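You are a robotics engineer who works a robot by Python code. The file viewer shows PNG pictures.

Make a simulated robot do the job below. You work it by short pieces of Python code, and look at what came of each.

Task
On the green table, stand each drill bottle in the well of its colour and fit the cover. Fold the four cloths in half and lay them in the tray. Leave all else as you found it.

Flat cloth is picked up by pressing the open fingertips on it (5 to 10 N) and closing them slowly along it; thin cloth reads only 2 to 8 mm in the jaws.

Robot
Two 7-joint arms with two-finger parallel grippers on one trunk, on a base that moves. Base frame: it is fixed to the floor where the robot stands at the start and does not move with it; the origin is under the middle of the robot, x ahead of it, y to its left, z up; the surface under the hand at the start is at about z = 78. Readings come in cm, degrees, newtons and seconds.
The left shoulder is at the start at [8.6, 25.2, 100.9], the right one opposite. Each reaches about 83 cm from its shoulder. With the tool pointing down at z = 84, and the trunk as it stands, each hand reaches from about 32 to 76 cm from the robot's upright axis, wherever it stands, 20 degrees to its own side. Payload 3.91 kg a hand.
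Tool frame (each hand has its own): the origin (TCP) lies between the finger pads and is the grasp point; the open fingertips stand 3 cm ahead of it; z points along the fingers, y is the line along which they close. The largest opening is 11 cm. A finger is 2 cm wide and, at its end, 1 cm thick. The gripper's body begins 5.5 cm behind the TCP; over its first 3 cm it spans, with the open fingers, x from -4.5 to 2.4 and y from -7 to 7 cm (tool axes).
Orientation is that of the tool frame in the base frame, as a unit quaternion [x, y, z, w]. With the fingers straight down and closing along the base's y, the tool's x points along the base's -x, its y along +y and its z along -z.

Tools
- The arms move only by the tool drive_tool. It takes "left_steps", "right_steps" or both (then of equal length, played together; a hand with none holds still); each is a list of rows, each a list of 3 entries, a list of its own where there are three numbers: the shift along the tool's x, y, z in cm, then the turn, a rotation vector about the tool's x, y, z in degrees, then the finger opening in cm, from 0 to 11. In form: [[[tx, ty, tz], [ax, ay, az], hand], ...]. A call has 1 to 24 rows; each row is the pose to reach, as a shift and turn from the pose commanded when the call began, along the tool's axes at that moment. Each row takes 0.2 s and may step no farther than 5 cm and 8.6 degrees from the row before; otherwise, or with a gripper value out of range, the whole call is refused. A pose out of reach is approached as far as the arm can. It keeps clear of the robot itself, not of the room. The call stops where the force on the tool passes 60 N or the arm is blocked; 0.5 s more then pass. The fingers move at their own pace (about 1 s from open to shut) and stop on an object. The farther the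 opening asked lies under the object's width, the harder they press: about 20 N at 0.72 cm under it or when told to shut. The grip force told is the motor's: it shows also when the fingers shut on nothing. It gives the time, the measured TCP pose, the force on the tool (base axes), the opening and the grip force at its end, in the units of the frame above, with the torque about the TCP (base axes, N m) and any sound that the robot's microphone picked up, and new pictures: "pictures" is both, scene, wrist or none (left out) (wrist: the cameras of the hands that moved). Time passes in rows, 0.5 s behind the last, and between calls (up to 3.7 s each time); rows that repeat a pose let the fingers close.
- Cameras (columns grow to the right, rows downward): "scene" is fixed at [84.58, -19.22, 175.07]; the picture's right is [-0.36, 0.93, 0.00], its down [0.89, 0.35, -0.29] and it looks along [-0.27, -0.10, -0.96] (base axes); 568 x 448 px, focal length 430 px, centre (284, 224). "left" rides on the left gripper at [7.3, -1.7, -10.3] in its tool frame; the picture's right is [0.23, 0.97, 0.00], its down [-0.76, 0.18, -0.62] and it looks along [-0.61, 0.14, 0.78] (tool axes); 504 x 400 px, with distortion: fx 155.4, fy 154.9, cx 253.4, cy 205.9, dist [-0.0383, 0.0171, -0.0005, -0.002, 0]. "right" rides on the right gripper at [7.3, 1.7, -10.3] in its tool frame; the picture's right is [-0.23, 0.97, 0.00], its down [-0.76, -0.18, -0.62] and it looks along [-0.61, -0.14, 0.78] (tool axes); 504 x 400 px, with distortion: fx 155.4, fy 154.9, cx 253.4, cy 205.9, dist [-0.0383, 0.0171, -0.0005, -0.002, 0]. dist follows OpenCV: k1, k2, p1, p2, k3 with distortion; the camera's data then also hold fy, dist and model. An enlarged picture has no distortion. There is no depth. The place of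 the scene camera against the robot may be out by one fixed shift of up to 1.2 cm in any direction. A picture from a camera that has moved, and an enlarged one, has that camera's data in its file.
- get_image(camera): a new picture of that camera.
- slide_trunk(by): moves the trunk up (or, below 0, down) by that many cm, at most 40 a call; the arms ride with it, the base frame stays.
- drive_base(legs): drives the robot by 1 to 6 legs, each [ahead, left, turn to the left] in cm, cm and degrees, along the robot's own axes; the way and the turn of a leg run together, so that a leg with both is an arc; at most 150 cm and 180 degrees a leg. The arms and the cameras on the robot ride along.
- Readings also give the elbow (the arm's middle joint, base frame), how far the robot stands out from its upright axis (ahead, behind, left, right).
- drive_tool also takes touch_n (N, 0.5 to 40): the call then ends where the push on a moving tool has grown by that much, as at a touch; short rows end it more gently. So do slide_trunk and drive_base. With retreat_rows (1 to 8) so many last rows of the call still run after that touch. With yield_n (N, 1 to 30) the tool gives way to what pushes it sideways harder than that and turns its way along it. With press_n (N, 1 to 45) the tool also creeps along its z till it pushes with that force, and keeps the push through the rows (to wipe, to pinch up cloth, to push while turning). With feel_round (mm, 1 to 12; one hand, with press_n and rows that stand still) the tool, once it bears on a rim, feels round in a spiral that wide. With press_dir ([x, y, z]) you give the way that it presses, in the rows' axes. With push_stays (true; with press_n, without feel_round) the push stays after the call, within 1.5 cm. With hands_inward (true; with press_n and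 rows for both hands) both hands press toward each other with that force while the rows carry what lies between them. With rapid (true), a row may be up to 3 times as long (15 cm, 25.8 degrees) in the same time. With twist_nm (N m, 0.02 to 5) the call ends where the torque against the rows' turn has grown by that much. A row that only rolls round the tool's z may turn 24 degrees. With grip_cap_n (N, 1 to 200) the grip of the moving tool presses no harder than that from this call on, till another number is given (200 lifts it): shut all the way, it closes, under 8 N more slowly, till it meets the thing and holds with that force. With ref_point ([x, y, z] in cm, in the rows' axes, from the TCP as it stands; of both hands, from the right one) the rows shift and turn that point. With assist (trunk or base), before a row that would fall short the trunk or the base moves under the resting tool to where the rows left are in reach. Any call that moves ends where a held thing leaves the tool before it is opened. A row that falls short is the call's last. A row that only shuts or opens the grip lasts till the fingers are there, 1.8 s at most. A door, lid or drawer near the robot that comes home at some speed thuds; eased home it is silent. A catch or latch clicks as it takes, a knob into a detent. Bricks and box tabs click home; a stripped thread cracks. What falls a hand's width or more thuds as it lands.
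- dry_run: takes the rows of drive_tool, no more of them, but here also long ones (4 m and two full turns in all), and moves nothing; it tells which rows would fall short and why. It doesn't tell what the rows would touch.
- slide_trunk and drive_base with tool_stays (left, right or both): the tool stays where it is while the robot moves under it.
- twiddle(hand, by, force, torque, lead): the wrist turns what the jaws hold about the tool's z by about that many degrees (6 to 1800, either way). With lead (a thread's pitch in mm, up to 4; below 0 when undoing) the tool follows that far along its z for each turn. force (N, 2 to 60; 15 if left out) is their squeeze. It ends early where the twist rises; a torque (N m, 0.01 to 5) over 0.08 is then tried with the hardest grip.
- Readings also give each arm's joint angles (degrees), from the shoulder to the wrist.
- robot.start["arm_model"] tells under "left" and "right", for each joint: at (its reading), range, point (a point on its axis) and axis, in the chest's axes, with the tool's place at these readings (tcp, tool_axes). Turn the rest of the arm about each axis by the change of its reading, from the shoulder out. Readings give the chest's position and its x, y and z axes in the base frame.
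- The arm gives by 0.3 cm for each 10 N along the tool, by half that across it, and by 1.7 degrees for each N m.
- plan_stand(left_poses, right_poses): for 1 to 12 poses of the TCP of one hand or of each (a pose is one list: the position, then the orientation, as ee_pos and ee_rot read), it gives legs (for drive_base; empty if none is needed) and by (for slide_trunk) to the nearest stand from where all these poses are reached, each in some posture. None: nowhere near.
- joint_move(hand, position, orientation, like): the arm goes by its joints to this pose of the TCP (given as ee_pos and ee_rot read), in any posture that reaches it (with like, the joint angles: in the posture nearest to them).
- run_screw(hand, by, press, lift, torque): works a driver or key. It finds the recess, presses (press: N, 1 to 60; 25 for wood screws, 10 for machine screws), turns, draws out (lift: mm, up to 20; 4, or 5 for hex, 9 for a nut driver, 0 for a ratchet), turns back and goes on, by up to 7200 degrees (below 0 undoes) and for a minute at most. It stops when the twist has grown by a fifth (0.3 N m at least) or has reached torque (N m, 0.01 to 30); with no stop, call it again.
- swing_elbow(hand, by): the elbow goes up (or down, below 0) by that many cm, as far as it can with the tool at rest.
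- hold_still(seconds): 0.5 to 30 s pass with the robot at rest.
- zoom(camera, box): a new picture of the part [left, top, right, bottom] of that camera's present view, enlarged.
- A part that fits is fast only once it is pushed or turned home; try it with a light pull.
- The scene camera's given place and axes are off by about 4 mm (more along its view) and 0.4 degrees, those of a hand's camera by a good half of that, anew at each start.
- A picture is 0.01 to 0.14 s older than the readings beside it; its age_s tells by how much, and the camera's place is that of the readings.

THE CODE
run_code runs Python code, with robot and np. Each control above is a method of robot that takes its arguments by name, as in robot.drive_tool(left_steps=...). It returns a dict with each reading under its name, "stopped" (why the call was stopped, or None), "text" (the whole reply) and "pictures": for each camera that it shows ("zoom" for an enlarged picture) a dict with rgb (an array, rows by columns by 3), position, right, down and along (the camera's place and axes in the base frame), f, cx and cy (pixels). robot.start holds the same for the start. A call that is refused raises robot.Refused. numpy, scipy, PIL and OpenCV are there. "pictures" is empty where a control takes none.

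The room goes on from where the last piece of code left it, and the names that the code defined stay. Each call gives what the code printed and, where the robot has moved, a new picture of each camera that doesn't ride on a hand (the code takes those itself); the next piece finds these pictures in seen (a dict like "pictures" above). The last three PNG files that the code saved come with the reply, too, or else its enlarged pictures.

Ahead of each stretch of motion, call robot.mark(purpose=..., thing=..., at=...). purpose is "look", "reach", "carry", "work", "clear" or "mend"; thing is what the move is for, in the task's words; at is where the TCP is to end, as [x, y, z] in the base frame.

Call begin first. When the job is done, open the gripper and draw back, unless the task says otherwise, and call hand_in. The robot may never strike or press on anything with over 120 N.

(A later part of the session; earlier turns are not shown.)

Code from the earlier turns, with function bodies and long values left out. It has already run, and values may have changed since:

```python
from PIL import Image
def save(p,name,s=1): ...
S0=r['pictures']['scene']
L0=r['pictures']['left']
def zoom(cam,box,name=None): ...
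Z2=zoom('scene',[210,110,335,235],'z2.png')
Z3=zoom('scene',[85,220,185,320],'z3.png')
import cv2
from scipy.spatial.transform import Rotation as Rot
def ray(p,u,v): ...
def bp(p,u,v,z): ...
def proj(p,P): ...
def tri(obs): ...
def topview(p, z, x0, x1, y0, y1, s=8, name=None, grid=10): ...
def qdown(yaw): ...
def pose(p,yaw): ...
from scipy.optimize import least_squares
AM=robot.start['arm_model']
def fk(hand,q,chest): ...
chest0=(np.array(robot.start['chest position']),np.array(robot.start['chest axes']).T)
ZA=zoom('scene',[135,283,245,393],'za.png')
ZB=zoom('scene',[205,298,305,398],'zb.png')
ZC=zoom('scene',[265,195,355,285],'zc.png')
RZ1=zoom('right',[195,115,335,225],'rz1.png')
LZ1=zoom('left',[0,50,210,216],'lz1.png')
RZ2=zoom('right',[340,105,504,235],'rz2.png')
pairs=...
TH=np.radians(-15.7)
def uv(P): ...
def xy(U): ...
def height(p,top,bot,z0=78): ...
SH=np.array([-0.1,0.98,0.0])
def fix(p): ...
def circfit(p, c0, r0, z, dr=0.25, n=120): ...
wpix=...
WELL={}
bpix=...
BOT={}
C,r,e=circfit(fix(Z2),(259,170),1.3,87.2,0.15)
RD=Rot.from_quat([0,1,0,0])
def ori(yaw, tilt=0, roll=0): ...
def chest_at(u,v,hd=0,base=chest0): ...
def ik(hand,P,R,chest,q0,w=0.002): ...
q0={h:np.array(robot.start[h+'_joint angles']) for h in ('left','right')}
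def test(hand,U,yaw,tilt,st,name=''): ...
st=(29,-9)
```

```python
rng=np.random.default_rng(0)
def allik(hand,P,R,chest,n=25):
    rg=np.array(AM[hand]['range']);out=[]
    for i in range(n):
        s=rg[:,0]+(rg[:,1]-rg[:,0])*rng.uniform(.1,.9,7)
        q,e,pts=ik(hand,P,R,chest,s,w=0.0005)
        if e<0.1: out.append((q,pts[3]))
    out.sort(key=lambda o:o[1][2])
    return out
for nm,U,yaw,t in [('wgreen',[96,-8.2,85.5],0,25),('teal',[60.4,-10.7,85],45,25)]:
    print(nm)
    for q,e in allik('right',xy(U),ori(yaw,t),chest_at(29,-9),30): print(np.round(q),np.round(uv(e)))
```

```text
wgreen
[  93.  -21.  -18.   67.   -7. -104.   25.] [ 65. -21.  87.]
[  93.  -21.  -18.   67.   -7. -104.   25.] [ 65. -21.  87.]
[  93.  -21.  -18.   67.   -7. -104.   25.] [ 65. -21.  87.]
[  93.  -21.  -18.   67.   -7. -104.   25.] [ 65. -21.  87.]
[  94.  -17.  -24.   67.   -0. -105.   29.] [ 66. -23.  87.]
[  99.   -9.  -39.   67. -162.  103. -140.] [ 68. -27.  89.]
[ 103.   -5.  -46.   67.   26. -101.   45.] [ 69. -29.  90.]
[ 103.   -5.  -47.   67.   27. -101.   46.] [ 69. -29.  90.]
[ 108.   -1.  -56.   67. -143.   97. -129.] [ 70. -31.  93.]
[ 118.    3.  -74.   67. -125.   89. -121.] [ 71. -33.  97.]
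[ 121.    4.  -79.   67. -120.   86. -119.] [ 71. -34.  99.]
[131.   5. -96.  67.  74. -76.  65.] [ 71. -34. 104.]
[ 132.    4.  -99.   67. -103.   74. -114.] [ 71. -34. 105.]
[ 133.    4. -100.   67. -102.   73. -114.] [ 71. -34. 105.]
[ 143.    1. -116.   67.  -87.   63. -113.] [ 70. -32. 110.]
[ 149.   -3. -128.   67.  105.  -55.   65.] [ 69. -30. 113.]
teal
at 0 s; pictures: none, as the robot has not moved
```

```python
from scipy.spatial.transform import Slerp
ST=dict(robot.start)
def upd(r):
    for k,v in r.items():
        if k not in('pictures',): ST[k]=v
    return r
def cur(h): return np.array(ST[h+'_ee_pos'],float),Rot.from_quat(ST[h+'_ee_rot'])
def chest(): return (np.array(ST['chest position']),np.array(ST['chest axes']).T)
def show(r=None,hands=('left','right')):
    if r is not None and r.get('stopped'): print('STOPPED:',r['stopped'])
    for h in hands:
        p,R=cur(h); print(h,'uvz',uv(p),'w',ST[h+'_width'],'g',ST[h+'_gripper_force'],'F',uv(ST[h+'_wrist_force']),'q',np.round(ST[h+'_joint angles']))
    b=ST['robot x, y, heading']; print('t',ST['time'],'base',uv([b[0],b[1],0])[:2],round(b[2]-np.degrees(TH),2),'chest z',ST['chest position'][2])
    if r is not None:
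        for k in r:
            if k not in robot.start and k not in('taken',): print(k,':',r[k])
def leg_to(u,v,hd=0):
    b=ST['robot x, y, heading']; T=xy([u,v,0])[:2]-np.array(b[:2]); dth=np.degrees(TH)+hd-b[2]
    a=np.radians(b[2]+dth/2); k=np.sinc(np.radians(dth)/2/np.pi)
    return [float((T[0]*np.cos(a)+T[1]*np.sin(a))/k),float((-T[0]*np.sin(a)+T[1]*np.cos(a))/k),float(dth)]
for st in [(14,-11),(31,-11)]:
    print(st)
    q0['right']=np.array([130,20,-100,100,80,-76,65.]);q0['left']=np.array([136,24,-104,88,-99,65,-127.])
    if st[0]<20:
        test('right',uv(BOT['teal'])+[-.7,0,.35],5,25,st,'teal');test('left',uv(BOT['yellow'])+[-.7,0,.35],-15,25,st,'yellow')
    else:
        for k in ['red','orange','yellow','purple','pink']:
            if k!='yellow':test('left',uv(BOT[k])+[-.7,0,.35],-15,25,st,k)
            test('left',uv(WELL[k])+[-.7,0,4],-10,25,st,'w'+k)
        for k in ['green','blue','black','teal']:
            if k!='teal':test('right',uv(BOT[k])+[-.7,0,.35],0,25,st,k)
            test('right',uv(WELL[k])+[-.7,0,4],0,25,st,'w'+k)
print(bp(S0,345,12,0))
L=leg_to(14,-11);print(L)
robot.mark(purpose='reach',thing='teal and yellow drill bottles',at=list(map(float,BOT['teal'])))
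r=upd(robot.drive_base(legs=[L]));show(r);print(r['text'])
```

```text
(14, -11)
right teal [ 59.7 -10.7  84.2] 5 25 q [134.  15. -97. 118.  70. -86. 100.] err 0.00 elbow [ 55. -42. 106.] d 38
left yellow [66.4 -0.4 84.2] -15 25 q [ 139.   35. -105.  118. -107.   70. -108.] err 0.00 elbow [ 51.  31. 107.] d 38
(31, -11)
left red [92.7 -0.4 84.2] -15 25 q [ 137.   29. -105.   97. -102.   65. -123.] err 0.00 elbow [ 70.  28. 106.] d 47
left wred [99.9 -8.2 85. ] -10 25 q [ 134.   10. -103.   68.  -97.   66. -128.] err 0.00 elbow [ 73.  17. 105.] d 56
left orange [78.8  0.7 84.2] -15 25 q [ 140.   39. -105.  128. -110.   73. -101.] err 0.00 elbow [ 67.  33. 107.] d 33
left worange [ 99.9 -12.7  85. ] -10 25 q [ 133.    2. -102.   61.  -97.   67. -128.] err 0.00 elbow [ 73.  13. 105.] d 58
left wyellow [ 99.9 -17.3  85. ] -10 25 q [ 132.   -6. -102.   50.  -96.   68. -130.] err 0.00 elbow [ 72.   8. 104.] d 60
left purple [98.   0.  84.2] -15 25 q [ 135.   25. -104.   83.  -98.   63. -134.] err 0.00 elbow [ 71.  26. 105.] d 52
left wpurple [90.8 -8.2 85. ] -10 25 q [ 138.   17. -104.   94. -102.   69. -110.] err 0.00 elbow [ 72.  21. 107.] d 48
left pink [84.4 -0.1 84.2] -15 25 q [ 139.   35. -105.  116. -107.   69. -110.] err 0.00 elbow [ 68.  31. 107.] d 39
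left wpink [ 90.8 -12.8  85. ] -10 25 q [ 137.   10. -103.   88. -102.   70. -109.] err 0.00 elbow [ 72.  17. 107.] d 50
right green [ 87.8 -34.9  84.2] 0 25 q [ 134.   51. -100.  113.   71.  -73.   66.] err 0.00 elbow [ 63. -60. 104.] d 40
right wgreen [95.3 -8.2 85. ] 0 25 q [133.   4. -99.  72.  76. -75.  72.] err 0.00 elbow [ 73. -35. 105.] d 55
right blue [ 94.7 -26.7  84.2] 0 25 q [ 133.   33. -100.   94.   73.  -72.   65.] err 0.00 elbow [ 69. -52. 104.] d 48
right wblue [ 95.4 -17.3  85. ] 0 25 q [133.  18. -99.  85.  75. -74.  70.] err 0.00 elbow [ 72. -44. 105.] d 51
right black [ 95.4 -35.5  84.2] 0 25 q [ 133.   44. -100.   95.   75.  -69.   55.] err 0.00 elbow [ 65. -57. 104.] d 48
right wblack [ 90.9 -17.3  85. ] 0 25 q [134.  22. -99.  96.  73. -77.  78.] err 0.00 elbow [ 71. -46. 105.] d 47
right wteal [ 95.4 -12.7  85. ] 0 25 q [133.  11. -99.  79.  75. -75.  71.] err 0.00 elbow [ 73. -40. 105.] d 53
[-77.73 -50.16   0.  ]
[12.863143485618597, -12.98902932114412, -16.0]
left uvz [ 57.88  -8.55 101.54] w 11.0 g 0.1 F [-0.58 -0.16  0.1 ] q [152.  18. -87. 100. -63.  96. -96.]
right uvz [ 53.64 -48.05 103.89] w 11.0 g 0.1 F [ 0.   0.  -0.1] q [ 30. 122.  27. 115. 128. -93.  35.]
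t 1.9 base [ 14.67 -11.06] -0.2 chest z 102.08
time: 1.9
left_ee_pos: [53.41, -23.89, 101.54]
left_ee_rot: [0.139, 0.99, -0.005, -0.001]
left_wrist_force: [-0.6, 0.0, 0.1]
left_moment: [0.01, -0.08, 0.0]
left_width: 11.0
left_gripper_force: 0.1
left_joint angles: [152.0, 18.2, -86.9, 100.0, -62.7, 95.9, -95.9]
left_elbow: [56.21, 6.6, 115.7]
right_ee_pos: [38.64, -60.77, 103.89]
right_ee_rot: [0.14, 0.99, 0.001, -0.002]
right_wrist_force: [0.0, 0.0, -0.1]
right_moment: [0.01, 0.01, 0.01]
right_width: 11.0
right_gripper_force: 0.1
right_joint angles: [30.1, 122.4, 26.8, 114.8, 127.9, -92.7, 35.1]
right_elbow: [9.02, -68.71, 119.59]
trunk travel left (down, up): [-26.9, 24.6]
robot x, y, heading: [11.13, -14.62, -15.9]
stands out: [48.0, 32.0, 38.0, 60.0]
chest position: [17.68, -16.39, 102.08]
chest axes: [[0.7855, -0.2258, -0.5763], [0.2758, 0.9612, -0.0006], [0.554, -0.1585, 0.8173]]
at 2 s; pictures: scene
```

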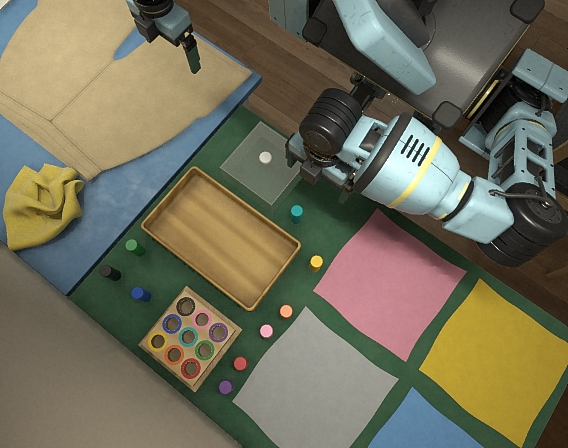

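```python
def dense_path(pts,rad=4.0):
    # polyline with rounded corners; returns points and the (fractional) waypoint index
    pts=[np.array(p,float) for p in pts]; out=[pts[0]]; 
    for i in range(1,len(pts)-1):
        a,b,c=pts[i-1],pts[i],pts[i+1]; la=np.linalg.norm(b-a); lc=np.linalg.norm(c-b)
        ri=rad[i-1] if hasattr(rad,'__len__') else rad
        da=min(ri,la*(0.5 if i>1 else 0.8)); dc=min(ri,lc*(0.5 if i<len(pts)-2 else 0.8))
        p0=b+(a-b)/max(la,1e-9)*da; p2=b+(c-b)/max(lc,1e-9)*dc
        last=out[-1]
        for t in np.linspace(0,1,31)[1:]: out.append(last+(p0-last)*t)
        for t in np.linspace(0,1,21)[1:]: out.append((1-t)**2*p0+2*t*(1-t)*b+t*t*p2)
    last=out[-1]
    for t in np.linspace(0,1,31)[1:]: out.append(last+(pts[-1]-last)*t)
    return np.array(out)
def plan(h,way,R1=None,w=None,rad=4.0,step=4.0,n=None,rspan=(0,1),wspan=(0,1),start=None):
    # way: list of table-frame TCP points. Returns list of (P,R,w)
    P0,R0=start if start else cur(h); R1=R0 if R1 is None else R1
    w0=WCMD[h]; w=w0 if w is None else w
    D=dense_path([P0]+[xy(p) for p in way],rad); s=np.r_[0,np.cumsum(np.linalg.norm(np.diff(D,axis=0),axis=1))]
    rv=(R0.inv()*R1).as_rotvec(); ang=np.degrees(np.linalg.norm(rv))
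    def build(n):
        t=np.arange(1,n+1)/n; e=0.5*t+0.5*(3*t*t-2*t**3)
        out=[]
        for x in e:
            P=np.array([np.interp(x*s[-1],s,D[:,k]) for k in range(3)])
            fr=np.clip((x-rspan[0])/(rspan[1]-rspan[0]),0,1); fw=np.clip((x-wspan[0])/(wspan[1]-wspan[0]),0,1)
            out.append((P,R0*Rot.from_rotvec(rv*fr),w0+(w-w0)*fw))
        return out
    nmin=max(2,int(np.ceil(1.25*s[-1]/step)),int(np.ceil(1.25*ang/(rspan[1]-rspan[0])/8.0)))
    return build(max(n or 0,nmin))
def rows(h,poses):
    P0,R0=cur(h)
    return [[[round(float(x),3) for x in R0.inv().apply(P-P0)],[round(float(x),3) for x in np.degrees((R0.inv()*R).as_rotvec())],round(float(w),2)] for P,R,w in poses]
WCMD={'left':11.0,'right':11.0}
def run(left=None,right=None,quiet=False,dry=False,**kw):
    d={h:p for h,p in (('left',left),('right',right)) if p}
    n=max(len(p) for p in d.values())
    for h in d: d[h]=d[h]+[d[h][-1]]*(n-len(d[h]))
    if dry:
        k=int(np.ceil(n/24)); r=robot.dry_run(**{h+'_steps':rows(h,p[::-1][::k][::-1]) for h,p in d.items()}); print(r['text']); return r
    for i in range(0,n,24):
        r=upd(robot.drive_tool(**{h+'_steps':rows(h,p[i:i+24]) for h,p in d.items()},**kw))
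        for h in d: WCMD[h]=d[h][min(i+23,n-1)][2]
        if r.get('stopped'): break
    if not quiet or r.get('stopped'): show(r,list(d))
    return r
def mark(purpose,thing,U): robot.mark(purpose=purpose,thing=thing,at=[round(float(x),1) for x in xy(U)])
def zoom_at(cam,P,half,name=None):
    p=robot.get_image(camera=cam)['pictures'][cam]
    if cam=='scene': p=fix(p)
    c=proj(p,P)[0]; H,W=p['rgb'].shape[:2]
    hw=half*W/H; cx=np.clip(c[0],hw,W-hw); cy=np.clip(c[1],half,H-half)
    z=zoom(cam,[int(round(cx-hw)),int(round(cy-half)),int(round(cx+hw)),int(round(cy+half))])
    if cam=='scene': z=fix(z)
    if name: save(z,name,2)
    return z
def tdir(R): return uv(R.apply([0,0,1]))
TOP=83.85
def grasp_tcp(U,R,top=TOP): return np.array([U[0],U[1],top-1.2])-1.7*tdir(R)
RL=ori(-12,25); RR=ori(0,25)
G=grasp_tcp(uv(BOT['yellow']),RL); H=G+[-1.0,0.2,5.0]
pl=plan('left',[H],RL,5.0)
run(left=pl,dry=True)
mark('reach','yellow drill bottle',G)
run(left=pl)
Z=zoom_at('left',BOT['yellow']+[0,0,-2],45,'a.png')
```

```text
every row is in reach
left uvz [65.45 -0.13 89.13] w 5.01 g 0.0 F [-0.23 -0.27  0.  ] q [ 142.   37.  -98.  121. -102.   77. -105.]
t 3.4 base [ 14.71 -11.09] -0.2 chest z 102.02
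left joints allow a turn about the tool's z of : [70.0, -280.0]
at 3 s; pictures: scene, a.png
```

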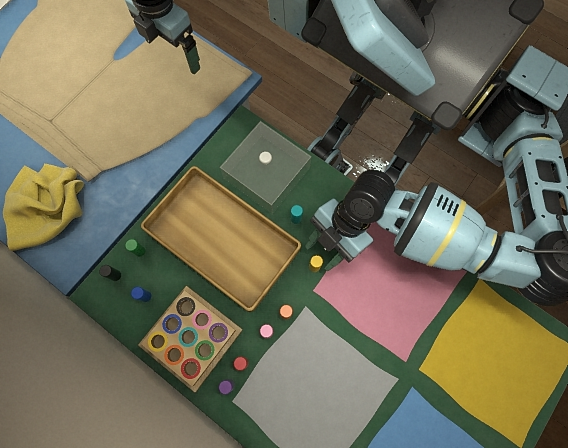

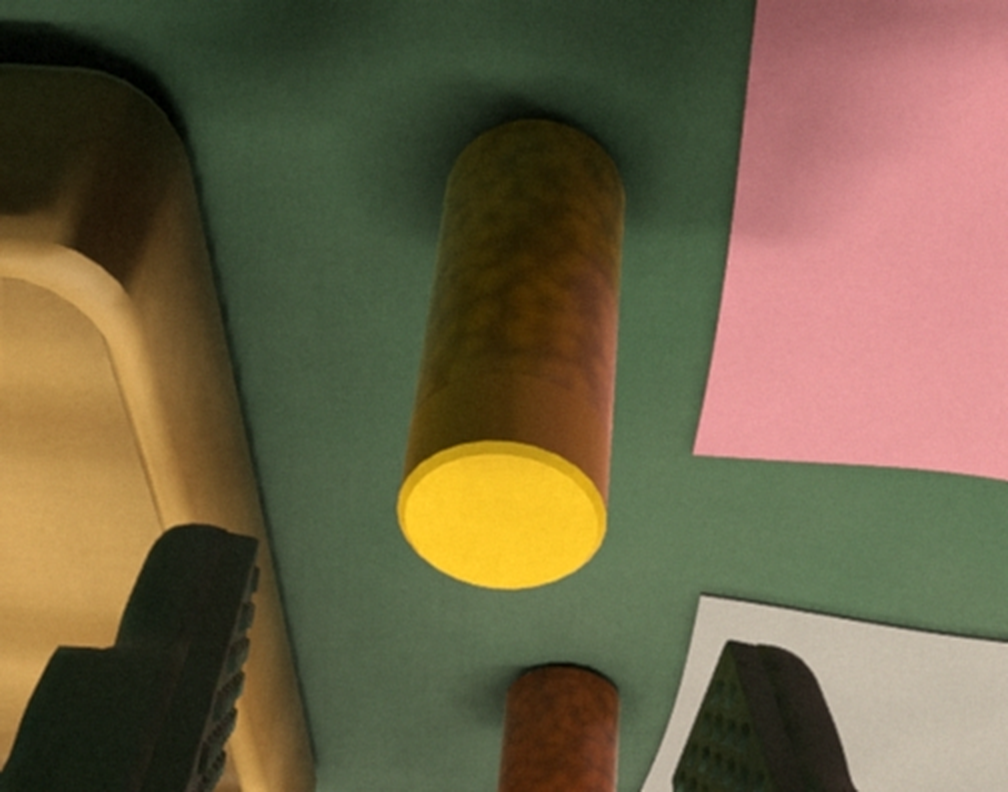

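```python
show()
def cyl_outline(p,C,z0,z1,r,bev=0.1):
    a=np.linspace(0,2*np.pi,180,endpoint=False); pts=[]
    for z,rr in ((z0,r-0.03),(z0+0.03,r),(z1-bev,r),(z1,r-bev)):
        pts.append(proj(p,np.c_[C[0]+rr*np.cos(a),C[1]+rr*np.sin(a),np.full(180,z)]))
    pts=np.vstack(pts).astype(np.float32)
    return cv2.convexHull(pts)[:,0,:]
def draw(p,polys,name,s=2):
    im=np.ascontiguousarray(cv2.resize(p['rgb'],None,fx=s,fy=s,interpolation=cv2.INTER_CUBIC))
    for q in polys:
        cv2.polylines(im,[np.round(((np.array(q)+0.5)*s-0.5)*16).astype(np.int32)],True,(255,255,255),1,cv2.LINE_AA,4)
    Image.fromarray(im).save(name)
def circ(p,C,r,n=90):
    a=np.linspace(0,2*np.pi,n,endpoint=False); return proj(p,np.c_[C[0]+r*np.cos(a),C[1]+r*np.sin(a),np.full(n,C[2])])
for z in (83.6,83.75,83.9):
    C,r,e=circfit(Z,(251,257),1.31,z,0.1); print(uv(C),r,e)
print('scene',uv(BOT['yellow']))
C,r,e=circfit(Z,(251,257),1.31,83.75,0.1)
draw(Z,[cyl_outline(Z,C,78,83.85,1.31)],'a.png')
```

```text
left uvz [65.45 -0.13 89.13] w 5.01 g 0.0 F [-0.23 -0.27  0.  ] q [ 142.   37.  -98.  121. -102.   77. -105.]
right uvz [ 53.76 -48.14 103.85] w 11.0 g 0.2 F [ 0.   0.  -0.1] q [ 30. 122.  27. 115. 128. -93.  35.]
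t 3.4 base [ 14.71 -11.09] -0.2 chest z 102.02
[67.29 -0.25 83.6 ] 1.323401544128742 0.007319970440822998
[67.12 -0.24 83.75] 1.3065172599213837 0.006765159923286523
[66.96 -0.23 83.9 ] 1.2893211407456189 0.006651353868403098
scene [67.06 -0.41 83.85]
at 3 s; pictures: a.png
```

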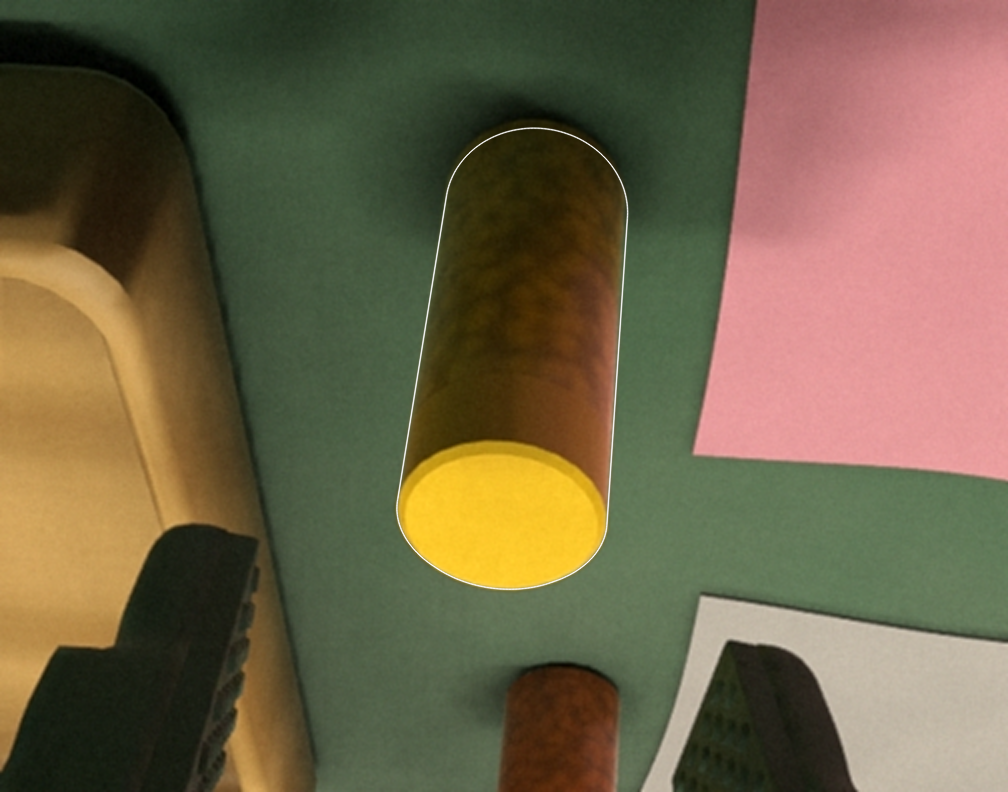

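```python
def hold(h,w,n=1):
    P,R=cur(h); return [(P,R,w)]*n
G=grasp_tcp([67.12,-0.26],RL)
pl=plan('left',[G],RL,5.0,n=4)
pl=pl+[(pl[-1][0],RL,0.0)]
mark('reach','yellow drill bottle',G)
r=run(left=pl,grip_cap_n=14)
ZG=zoom_at('left',xy([67.12,-0.26,80.5]),50,'a.png')
P,R=cur('left'); w=ST['left_width']/2
tips=[proj(ZG,P+R.apply(np.array([[1,s*w,3],[1,s*(w+1),3],[1,s*(w+1),0],[1,s*w,0]]))) for s in (1,-1)]
draw(ZG,[cyl_outline(ZG,xy([67.12,-0.26,0]),77.85,83.85,1.3)]+tips,'a.png')
```

```text
left uvz [66.39 -0.09 84.21] w 2.49 g 12.8 F [-0.3 -0.4  0.2] q [ 136.   36. -102.  120. -109.   74. -104.]
t 5.7 base [ 14.71 -11.09] -0.2 chest z 102.02
left joints allow a turn about the tool's z of : [70.0, -300.0]
at 6 s; pictures: scene, a.png
```

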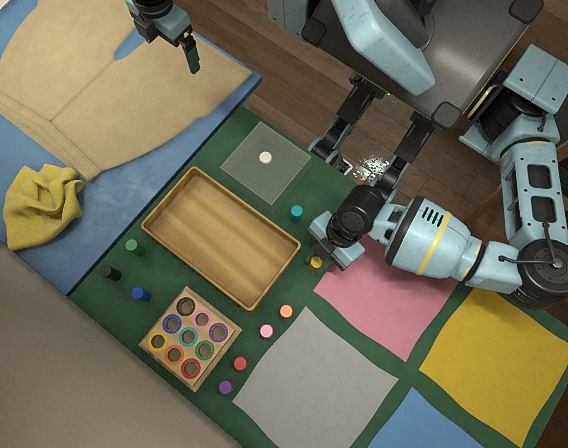

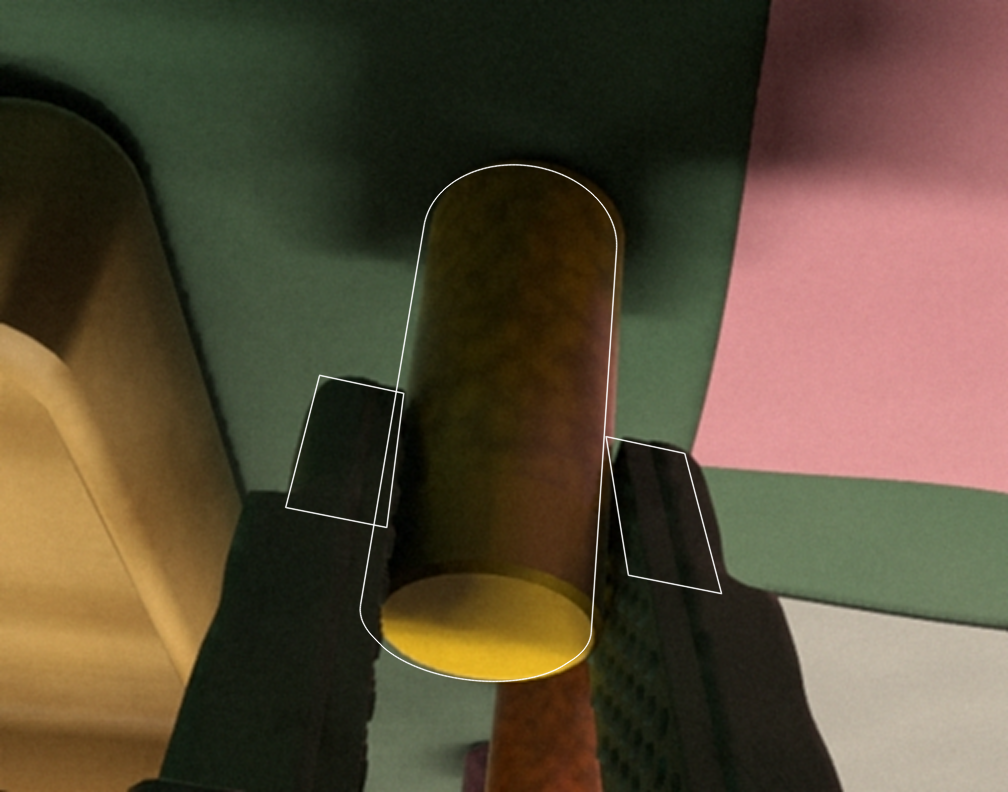

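```python
p,_=cur('left');U=uv(p)
mark('carry','yellow drill bottle',[70,8,93])
r=run(left=plan('left',[U+[0,0,7],[70,8,93]],RL,rad=3))
ZY=zoom_at('left',cur('left')[0]+xy([0.7,0,-3.7]),50,'a.png')
T=xy([57,-15,97])
q,e,pts=ik('right',T,RR,chest(),np.array([134,20,-97,118,70,-86,100.]));print(np.round(q),e)
qa=np.array(ST['right_joint angles'])
for t in np.linspace(0,1,9):
    p,R,pts=fk('right',qa+(q-qa)*t,chest());print(round(t,2),uv(p),uv(R[:,2]),'elbow',uv(pts[3]))
QR=q
run(right=plan('right',[[57,-15,97]],RR,5.0),dry=True)
```

```text
left uvz [70.03  7.97 93.03] w 2.49 g 12.4 F [-0.21 -0.37 -0.5 ] q [ 144.   47.  -96.  113.  -96.   78. -124.]
t 7.2 base [ 14.71 -11.09] -0.2 chest z 101.99
left joints allow a turn about the tool's z of : [40.0, -300.0]
[147.  21. -84. 123.  89. -96. 101.] 0.0003297659904638119
0.0 [ 53.74 -48.14 103.84] [-0.  0. -1.] elbow [ 27.28 -63.65 119.54]
0.12 [ 52.72 -52.63 101.4 ] [ 0.07  0.14 -0.99] elbow [ 23.83 -67.37 113.06]
0.25 [ 53.32 -53.1   97.72] [ 0.12  0.28 -0.95] elbow [ 23.97 -69.32 105.78]
0.38 [ 55.56 -49.65  94.69] [ 0.13  0.4  -0.91] elbow [ 27.65 -69.36  99.52]
0.5 [ 58.27 -43.13  93.54] [ 0.1   0.46 -0.88] elbow [ 33.91 -67.5   95.86]
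0.62 [ 59.99 -34.91  94.24] [ 0.09  0.45 -0.89] elbow [ 41.2  -63.89  95.71]
0.75 [ 59.93 -26.59  95.74] [ 0.12  0.35 -0.93] elbow [ 47.72 -58.79  99.11]
0.88 [ 58.5  -19.62  96.82] [ 0.23  0.2  -0.95] elbow [ 51.93 -52.55 105.27]
1.0 [ 57. -15.  97.] [ 0.42  0.   -0.91] elbow [ 52.86 -45.59 112.78]
right hand would fall short: row 9, 10, 11 (row 9: joint 2 at its end (1 is at the shoulder); short by 2.0 cm and 1.0 degrees; another posture of the arm reaches the last pose; with assist the robot looks for a place from which the rows are in reach)
at 7 s; pictures: scene, a.png
```

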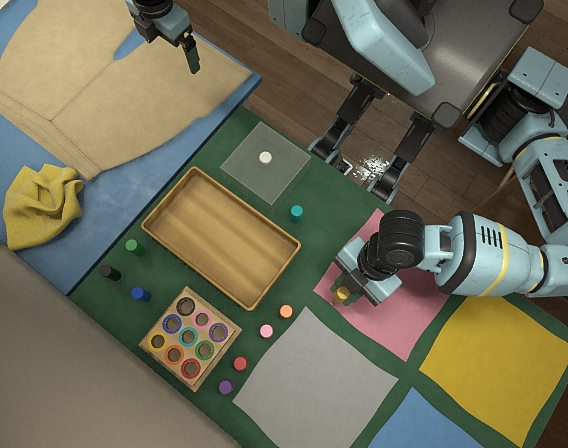

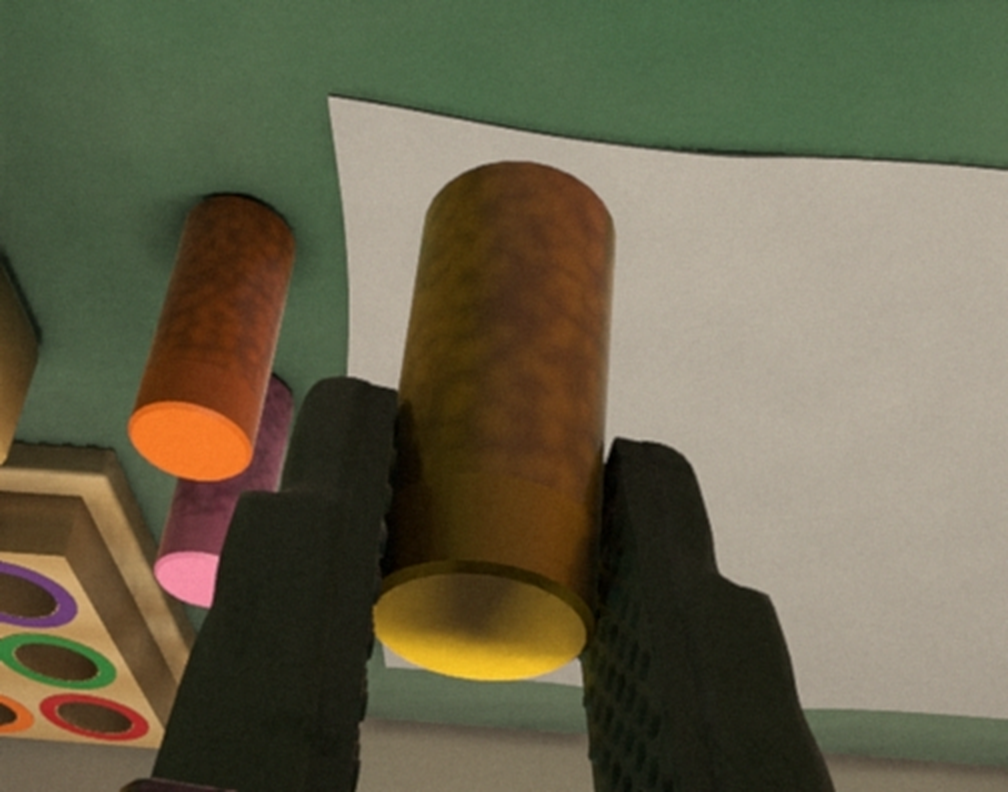

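```python
G=grasp_tcp(uv(BOT['teal']),RR)
mark('reach','teal drill bottle',G)
r=upd(robot.joint_move(hand='right',position=[float(x) for x in xy([57,-15,97])],orientation=[float(x) for x in RR.as_quat()],like=[140,21,-90,123,80,-92,101]));show(r,['right'])
if not r['stopped']:
    r=run(right=plan('right',[G+[-1,0,5]],RR,4.6))
    Z=zoom_at('right',BOT['teal']+[0,0,-2],45,'a.png')
    c=proj(Z,BOT['teal'])[0]
    for z in (83.6,83.75,83.9):
        C,r_,e=circfit(Z,c,1.31,z,0.25); print(uv(C),r_,e)
    print(uv(BOT['teal']))
    draw(Z,[cyl_outline(Z,BOT['teal'],77.85,83.85,1.3)],'a.png')
```

```text
Traceback (most recent call last):
  File "code16", line 4, in <module>
    r=upd(robot.joint_move(hand='right',position=[float(x) for x in xy([57,-15,97])],orientation=[float(x) for x in RR.as_quat()],like=[140,21,-90,123,80,-92,101]));show(r,['right'])
          ~~~~~~~~~~~~~~~~^^^^^^^^^^^^^^^^^^^^^^^^^^^^^^^^^^^^^^^^^^^^^^^^^^^^^^^^^^^^^^^^^^^^^^^^^^^^^^^^^^^^^^^^^^^^^^^^^^^^^^^^^^^^^^^^^^^^^^^^^^^^^^^^^^^^^^^^^
Refused: it found no way there; nothing moved
at 7 s; pictures: scene
```

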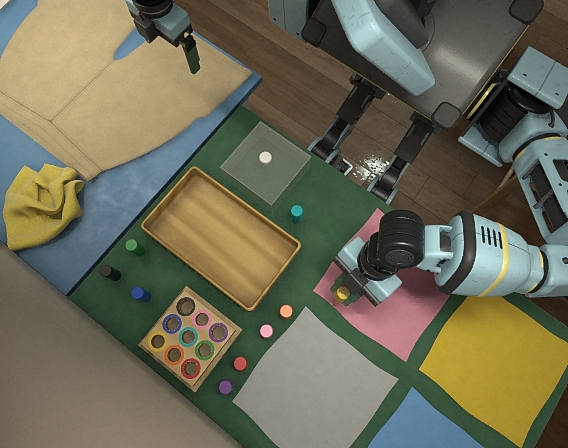

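```python
ok=False
for U,Rr in [([60,-22,97],RR),([60,-28,97],ori(0,20)),([60,-35,98],ori(0,15))]:
    q,e,pts=ik('right',xy(U),Rr,chest(),np.array([125,35,-80,120,70,-90,90.]));print(U,np.round(q),e,uv(pts[3]))
    try:
        r=upd(robot.joint_move(hand='right',position=[float(x) for x in xy(U)],orientation=[float(x) for x in Rr.as_quat()],like=[float(x) for x in q]));show(r,['right']);ok=True;break
    except robot.Refused as ex: print(ex)
if ok: run(right=plan('right',[[58,-12,93],G+[-1,0,5]],RR,4.6),dry=True)
```

```text
[60, -22, 97] [ 136.   33.  -75.  125.   84. -102.   90.] 0.0002872855603819603 [ 51.85 -52.06 107.18]
right uvz [ 60.05 -22.09  96.97] w 11.0 g 0.0 F [-0.3   0.33  0.1 ] q [ 138.   33.  -77.  125.   85. -101.   90.]
t 11.9 base [ 14.71 -11.09] -0.2 chest z 101.91
every row is in reach
at 12 s; pictures: scene
```

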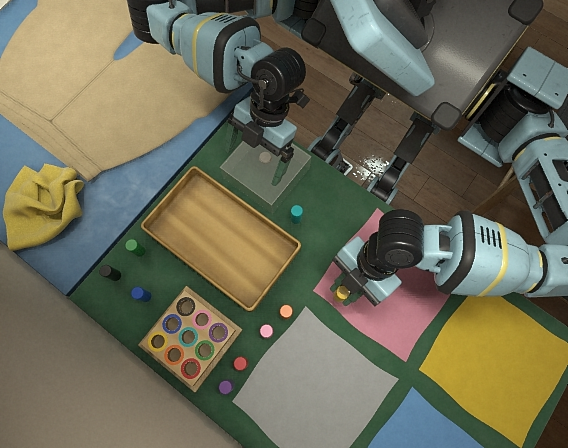

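```python
r=run(right=plan('right',[G+[-1,-0.5,8.5],G+[-1,0,5]],RR,4.6,wspan=(0,0.7)))
Z=zoom_at('right',BOT['teal']+[0,0,-2],45,'a.png')
c=proj(Z,BOT['teal'])[0]
for z in (83.6,83.75,83.9):
    C,r_,e=circfit(Z,c,1.31,z,0.25); print(uv(C),r_,e)
print(uv(BOT['teal']))
draw(Z,[cyl_outline(Z,BOT['teal'],77.85,83.85,1.3)],'a.png')
```

```text
right uvz [ 58.61 -10.63  89.16] w 4.58 g 0.1 F [-0.3   0.33  0.3 ] q [133.  13. -86. 118.  74. -98. 103.]
t 13.4 base [ 14.71 -11.09] -0.2 chest z 101.92
right joints allow a turn about the tool's z of : [70.0, -280.0]
[ 61.03 -10.68  83.6 ] 1.377337387607617 0.012168174834902068
[ 60.86 -10.66  83.75] 1.3612622381763184 0.012270452946699484
[ 60.69 -10.64  83.9 ] 1.3426250765230383 0.010841558766951476
[ 60.39 -10.67  83.85]
at 13 s; pictures: scene, a.png
```

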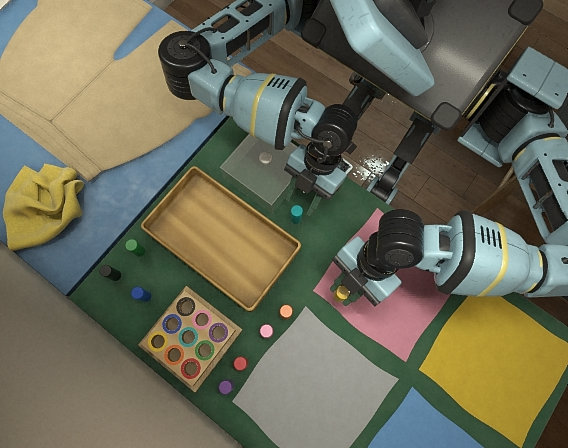

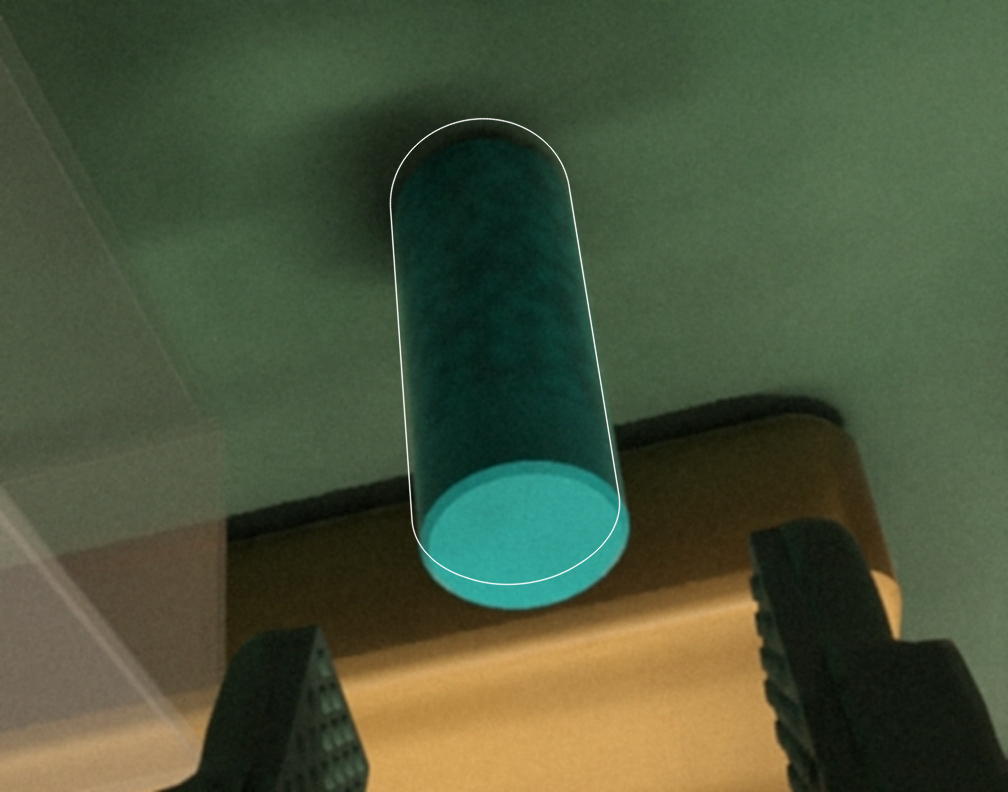

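```python
def edge_pts(p,Q,N,d,sig=1.0,sign=None):
    img=cv2.GaussianBlur(p['rgb'].astype(np.float32),(0,0),sig)
    img=np.sqrt(img+4)*16
    ts=np.linspace(-d,d,int(4*d)+1); X=(Q[:,0,None]+N[:,0,None]*ts).astype(np.float32);Y=(Q[:,1,None]+N[:,1,None]*ts).astype(np.float32)
    s=cv2.remap(img,X,Y,cv2.INTER_LINEAR,borderMode=cv2.BORDER_REPLICATE)
    g=np.linalg.norm(s[:,4:]-s[:,:-4],axis=2); i=np.argmax(g,1)
    H,W=img.shape[:2]; ok=(Q[:,0]>d)&(Q[:,0]<W-d)&(Q[:,1]>d)&(Q[:,1]<H-d)
    return Q+N*ts[i+2][:,None], g[np.arange(len(i)),i]*ok
def fit_top(p,C0,r=1.305,ds=(18,8,4)):
    C=np.array(C0,float)
    for d in ds:
        Q=circ(p,C,r,120); T=np.roll(Q,-1,0)-np.roll(Q,1,0); N=np.c_[T[:,1],-T[:,0]]; N/=np.linalg.norm(N,axis=1)[:,None]
        E,g=edge_pts(p,Q,N,d); m=g>3
        f=least_squares(lambda x:(((circ(p,x,r,120)-E)*N).sum(1))[m],C,loss='cauchy',f_scale=0.7); C=f.x
    return C,np.median(np.abs(f.fun))
C,e=fit_top(Z,xy([60.36,-10.6,84.2]));print(uv(C),e)
U=uv(C);G=grasp_tcp(U,RR,U[2]+0.1)
pl=plan('right',[G],RR,4.6,n=4); pl+=[(pl[-1][0],RR,0.0)]
mark('reach','teal drill bottle',G)
r=run(right=pl,grip_cap_n=14)
if 2.3<ST['right_width']<2.8:
    mark('carry','teal drill bottle',[68,-16,93])
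    r=run(right=plan('right',[G+[0,0,8],[68,-16,93]],RR,rad=3))
ZT=zoom_at('right',cur('right')[0]+xy([0.7,0,-3.7]),50,'a.png')
```

```text
[ 60.28 -10.59  84.26] 0.46287580341460016
right uvz [ 59.65 -10.61  84.71] w 2.5 g 10.3 F [-0.04  0.51  0.6 ] q [128.  13. -90. 118.  68. -95. 103.]
t 15.4 base [ 14.71 -11.09] -0.2 chest z 101.92
right joints allow a turn about the tool's z of : [80.0, -280.0]
right uvz [ 67.97 -16.03  93.01] w 2.5 g 11.6 F [-0.52  0.37 -0.1 ] q [134.  22. -84. 106.  76. -94.  83.]
t 17.1 base [ 14.7 -11.1] -0.2 chest z 102.09
right joints allow a turn about the tool's z of : [90.0, -250.0]
at 17 s; pictures: scene, a.png
```

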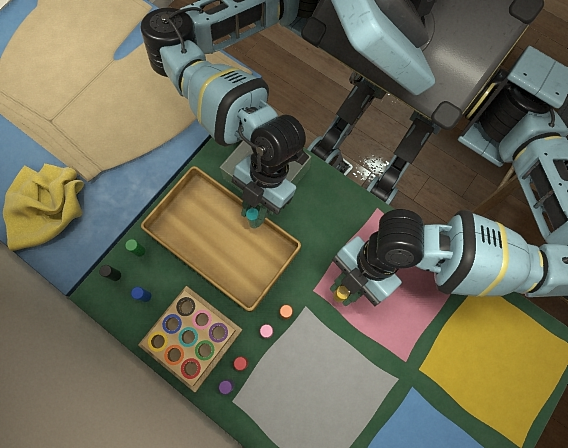

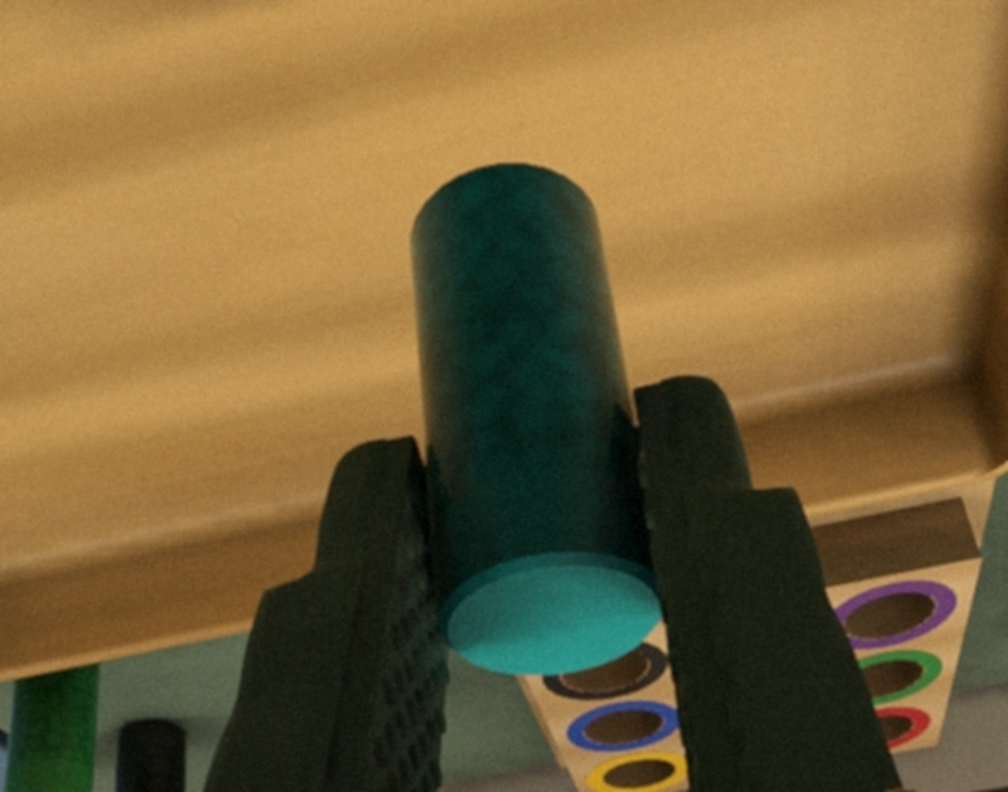

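```python
S=fix(seen['scene'])
for z in (95,100,105,110): print(z,uv(bp(S,352,96,z)),uv(bp(S,455,127,z)),uv(bp(S,420,95,z+15)))
L=leg_to(30.5,-11);print(L)
mark('carry','teal and yellow drill bottles',[84,-16,93])
r=upd(robot.drive_base(legs=[[L[0],0,0]]));show(r)
ZR=zoom_at('right',xy([96,-12.7,81]),60,'a.png')
ZL=zoom_at('left',xy([96,-12.7,81]),60,'b.png')
```

```text
95 [ 35.75 -14.7   95.  ] [28.9   6.63 95.  ] [ 37.93  -1.65 110.  ]
100 [ 38.91 -13.45 100.  ] [ 32.48   6.55 100.  ] [ 41.64  -1.11 115.  ]
105 [ 42.06 -12.2  105.  ] [ 36.07   6.47 105.  ] [ 45.36  -0.58 120.  ]
110 [ 45.22 -10.95 110.  ] [ 39.65   6.38 110.  ] [ 49.07  -0.05 125.  ]
[15.798801129395978, 0.12344036242078302, 0.20000000000000107]
left uvz [85.78  7.93 92.99] w 2.49 g 12.6 F [-0.21 -0.37 -0.1 ] q [ 144.   47.  -97.  113.  -96.   78. -124.]
right uvz [ 83.75 -16.01  92.99] w 2.5 g 11.8 F [-0.08  0.29 -0.1 ] q [134.  22. -84. 107.  76. -94.  83.]
t 18.8 base [ 30.27 -11.37] -0.3 chest z 102.07
at 19 s; pictures: scene, a.png, b.png
```

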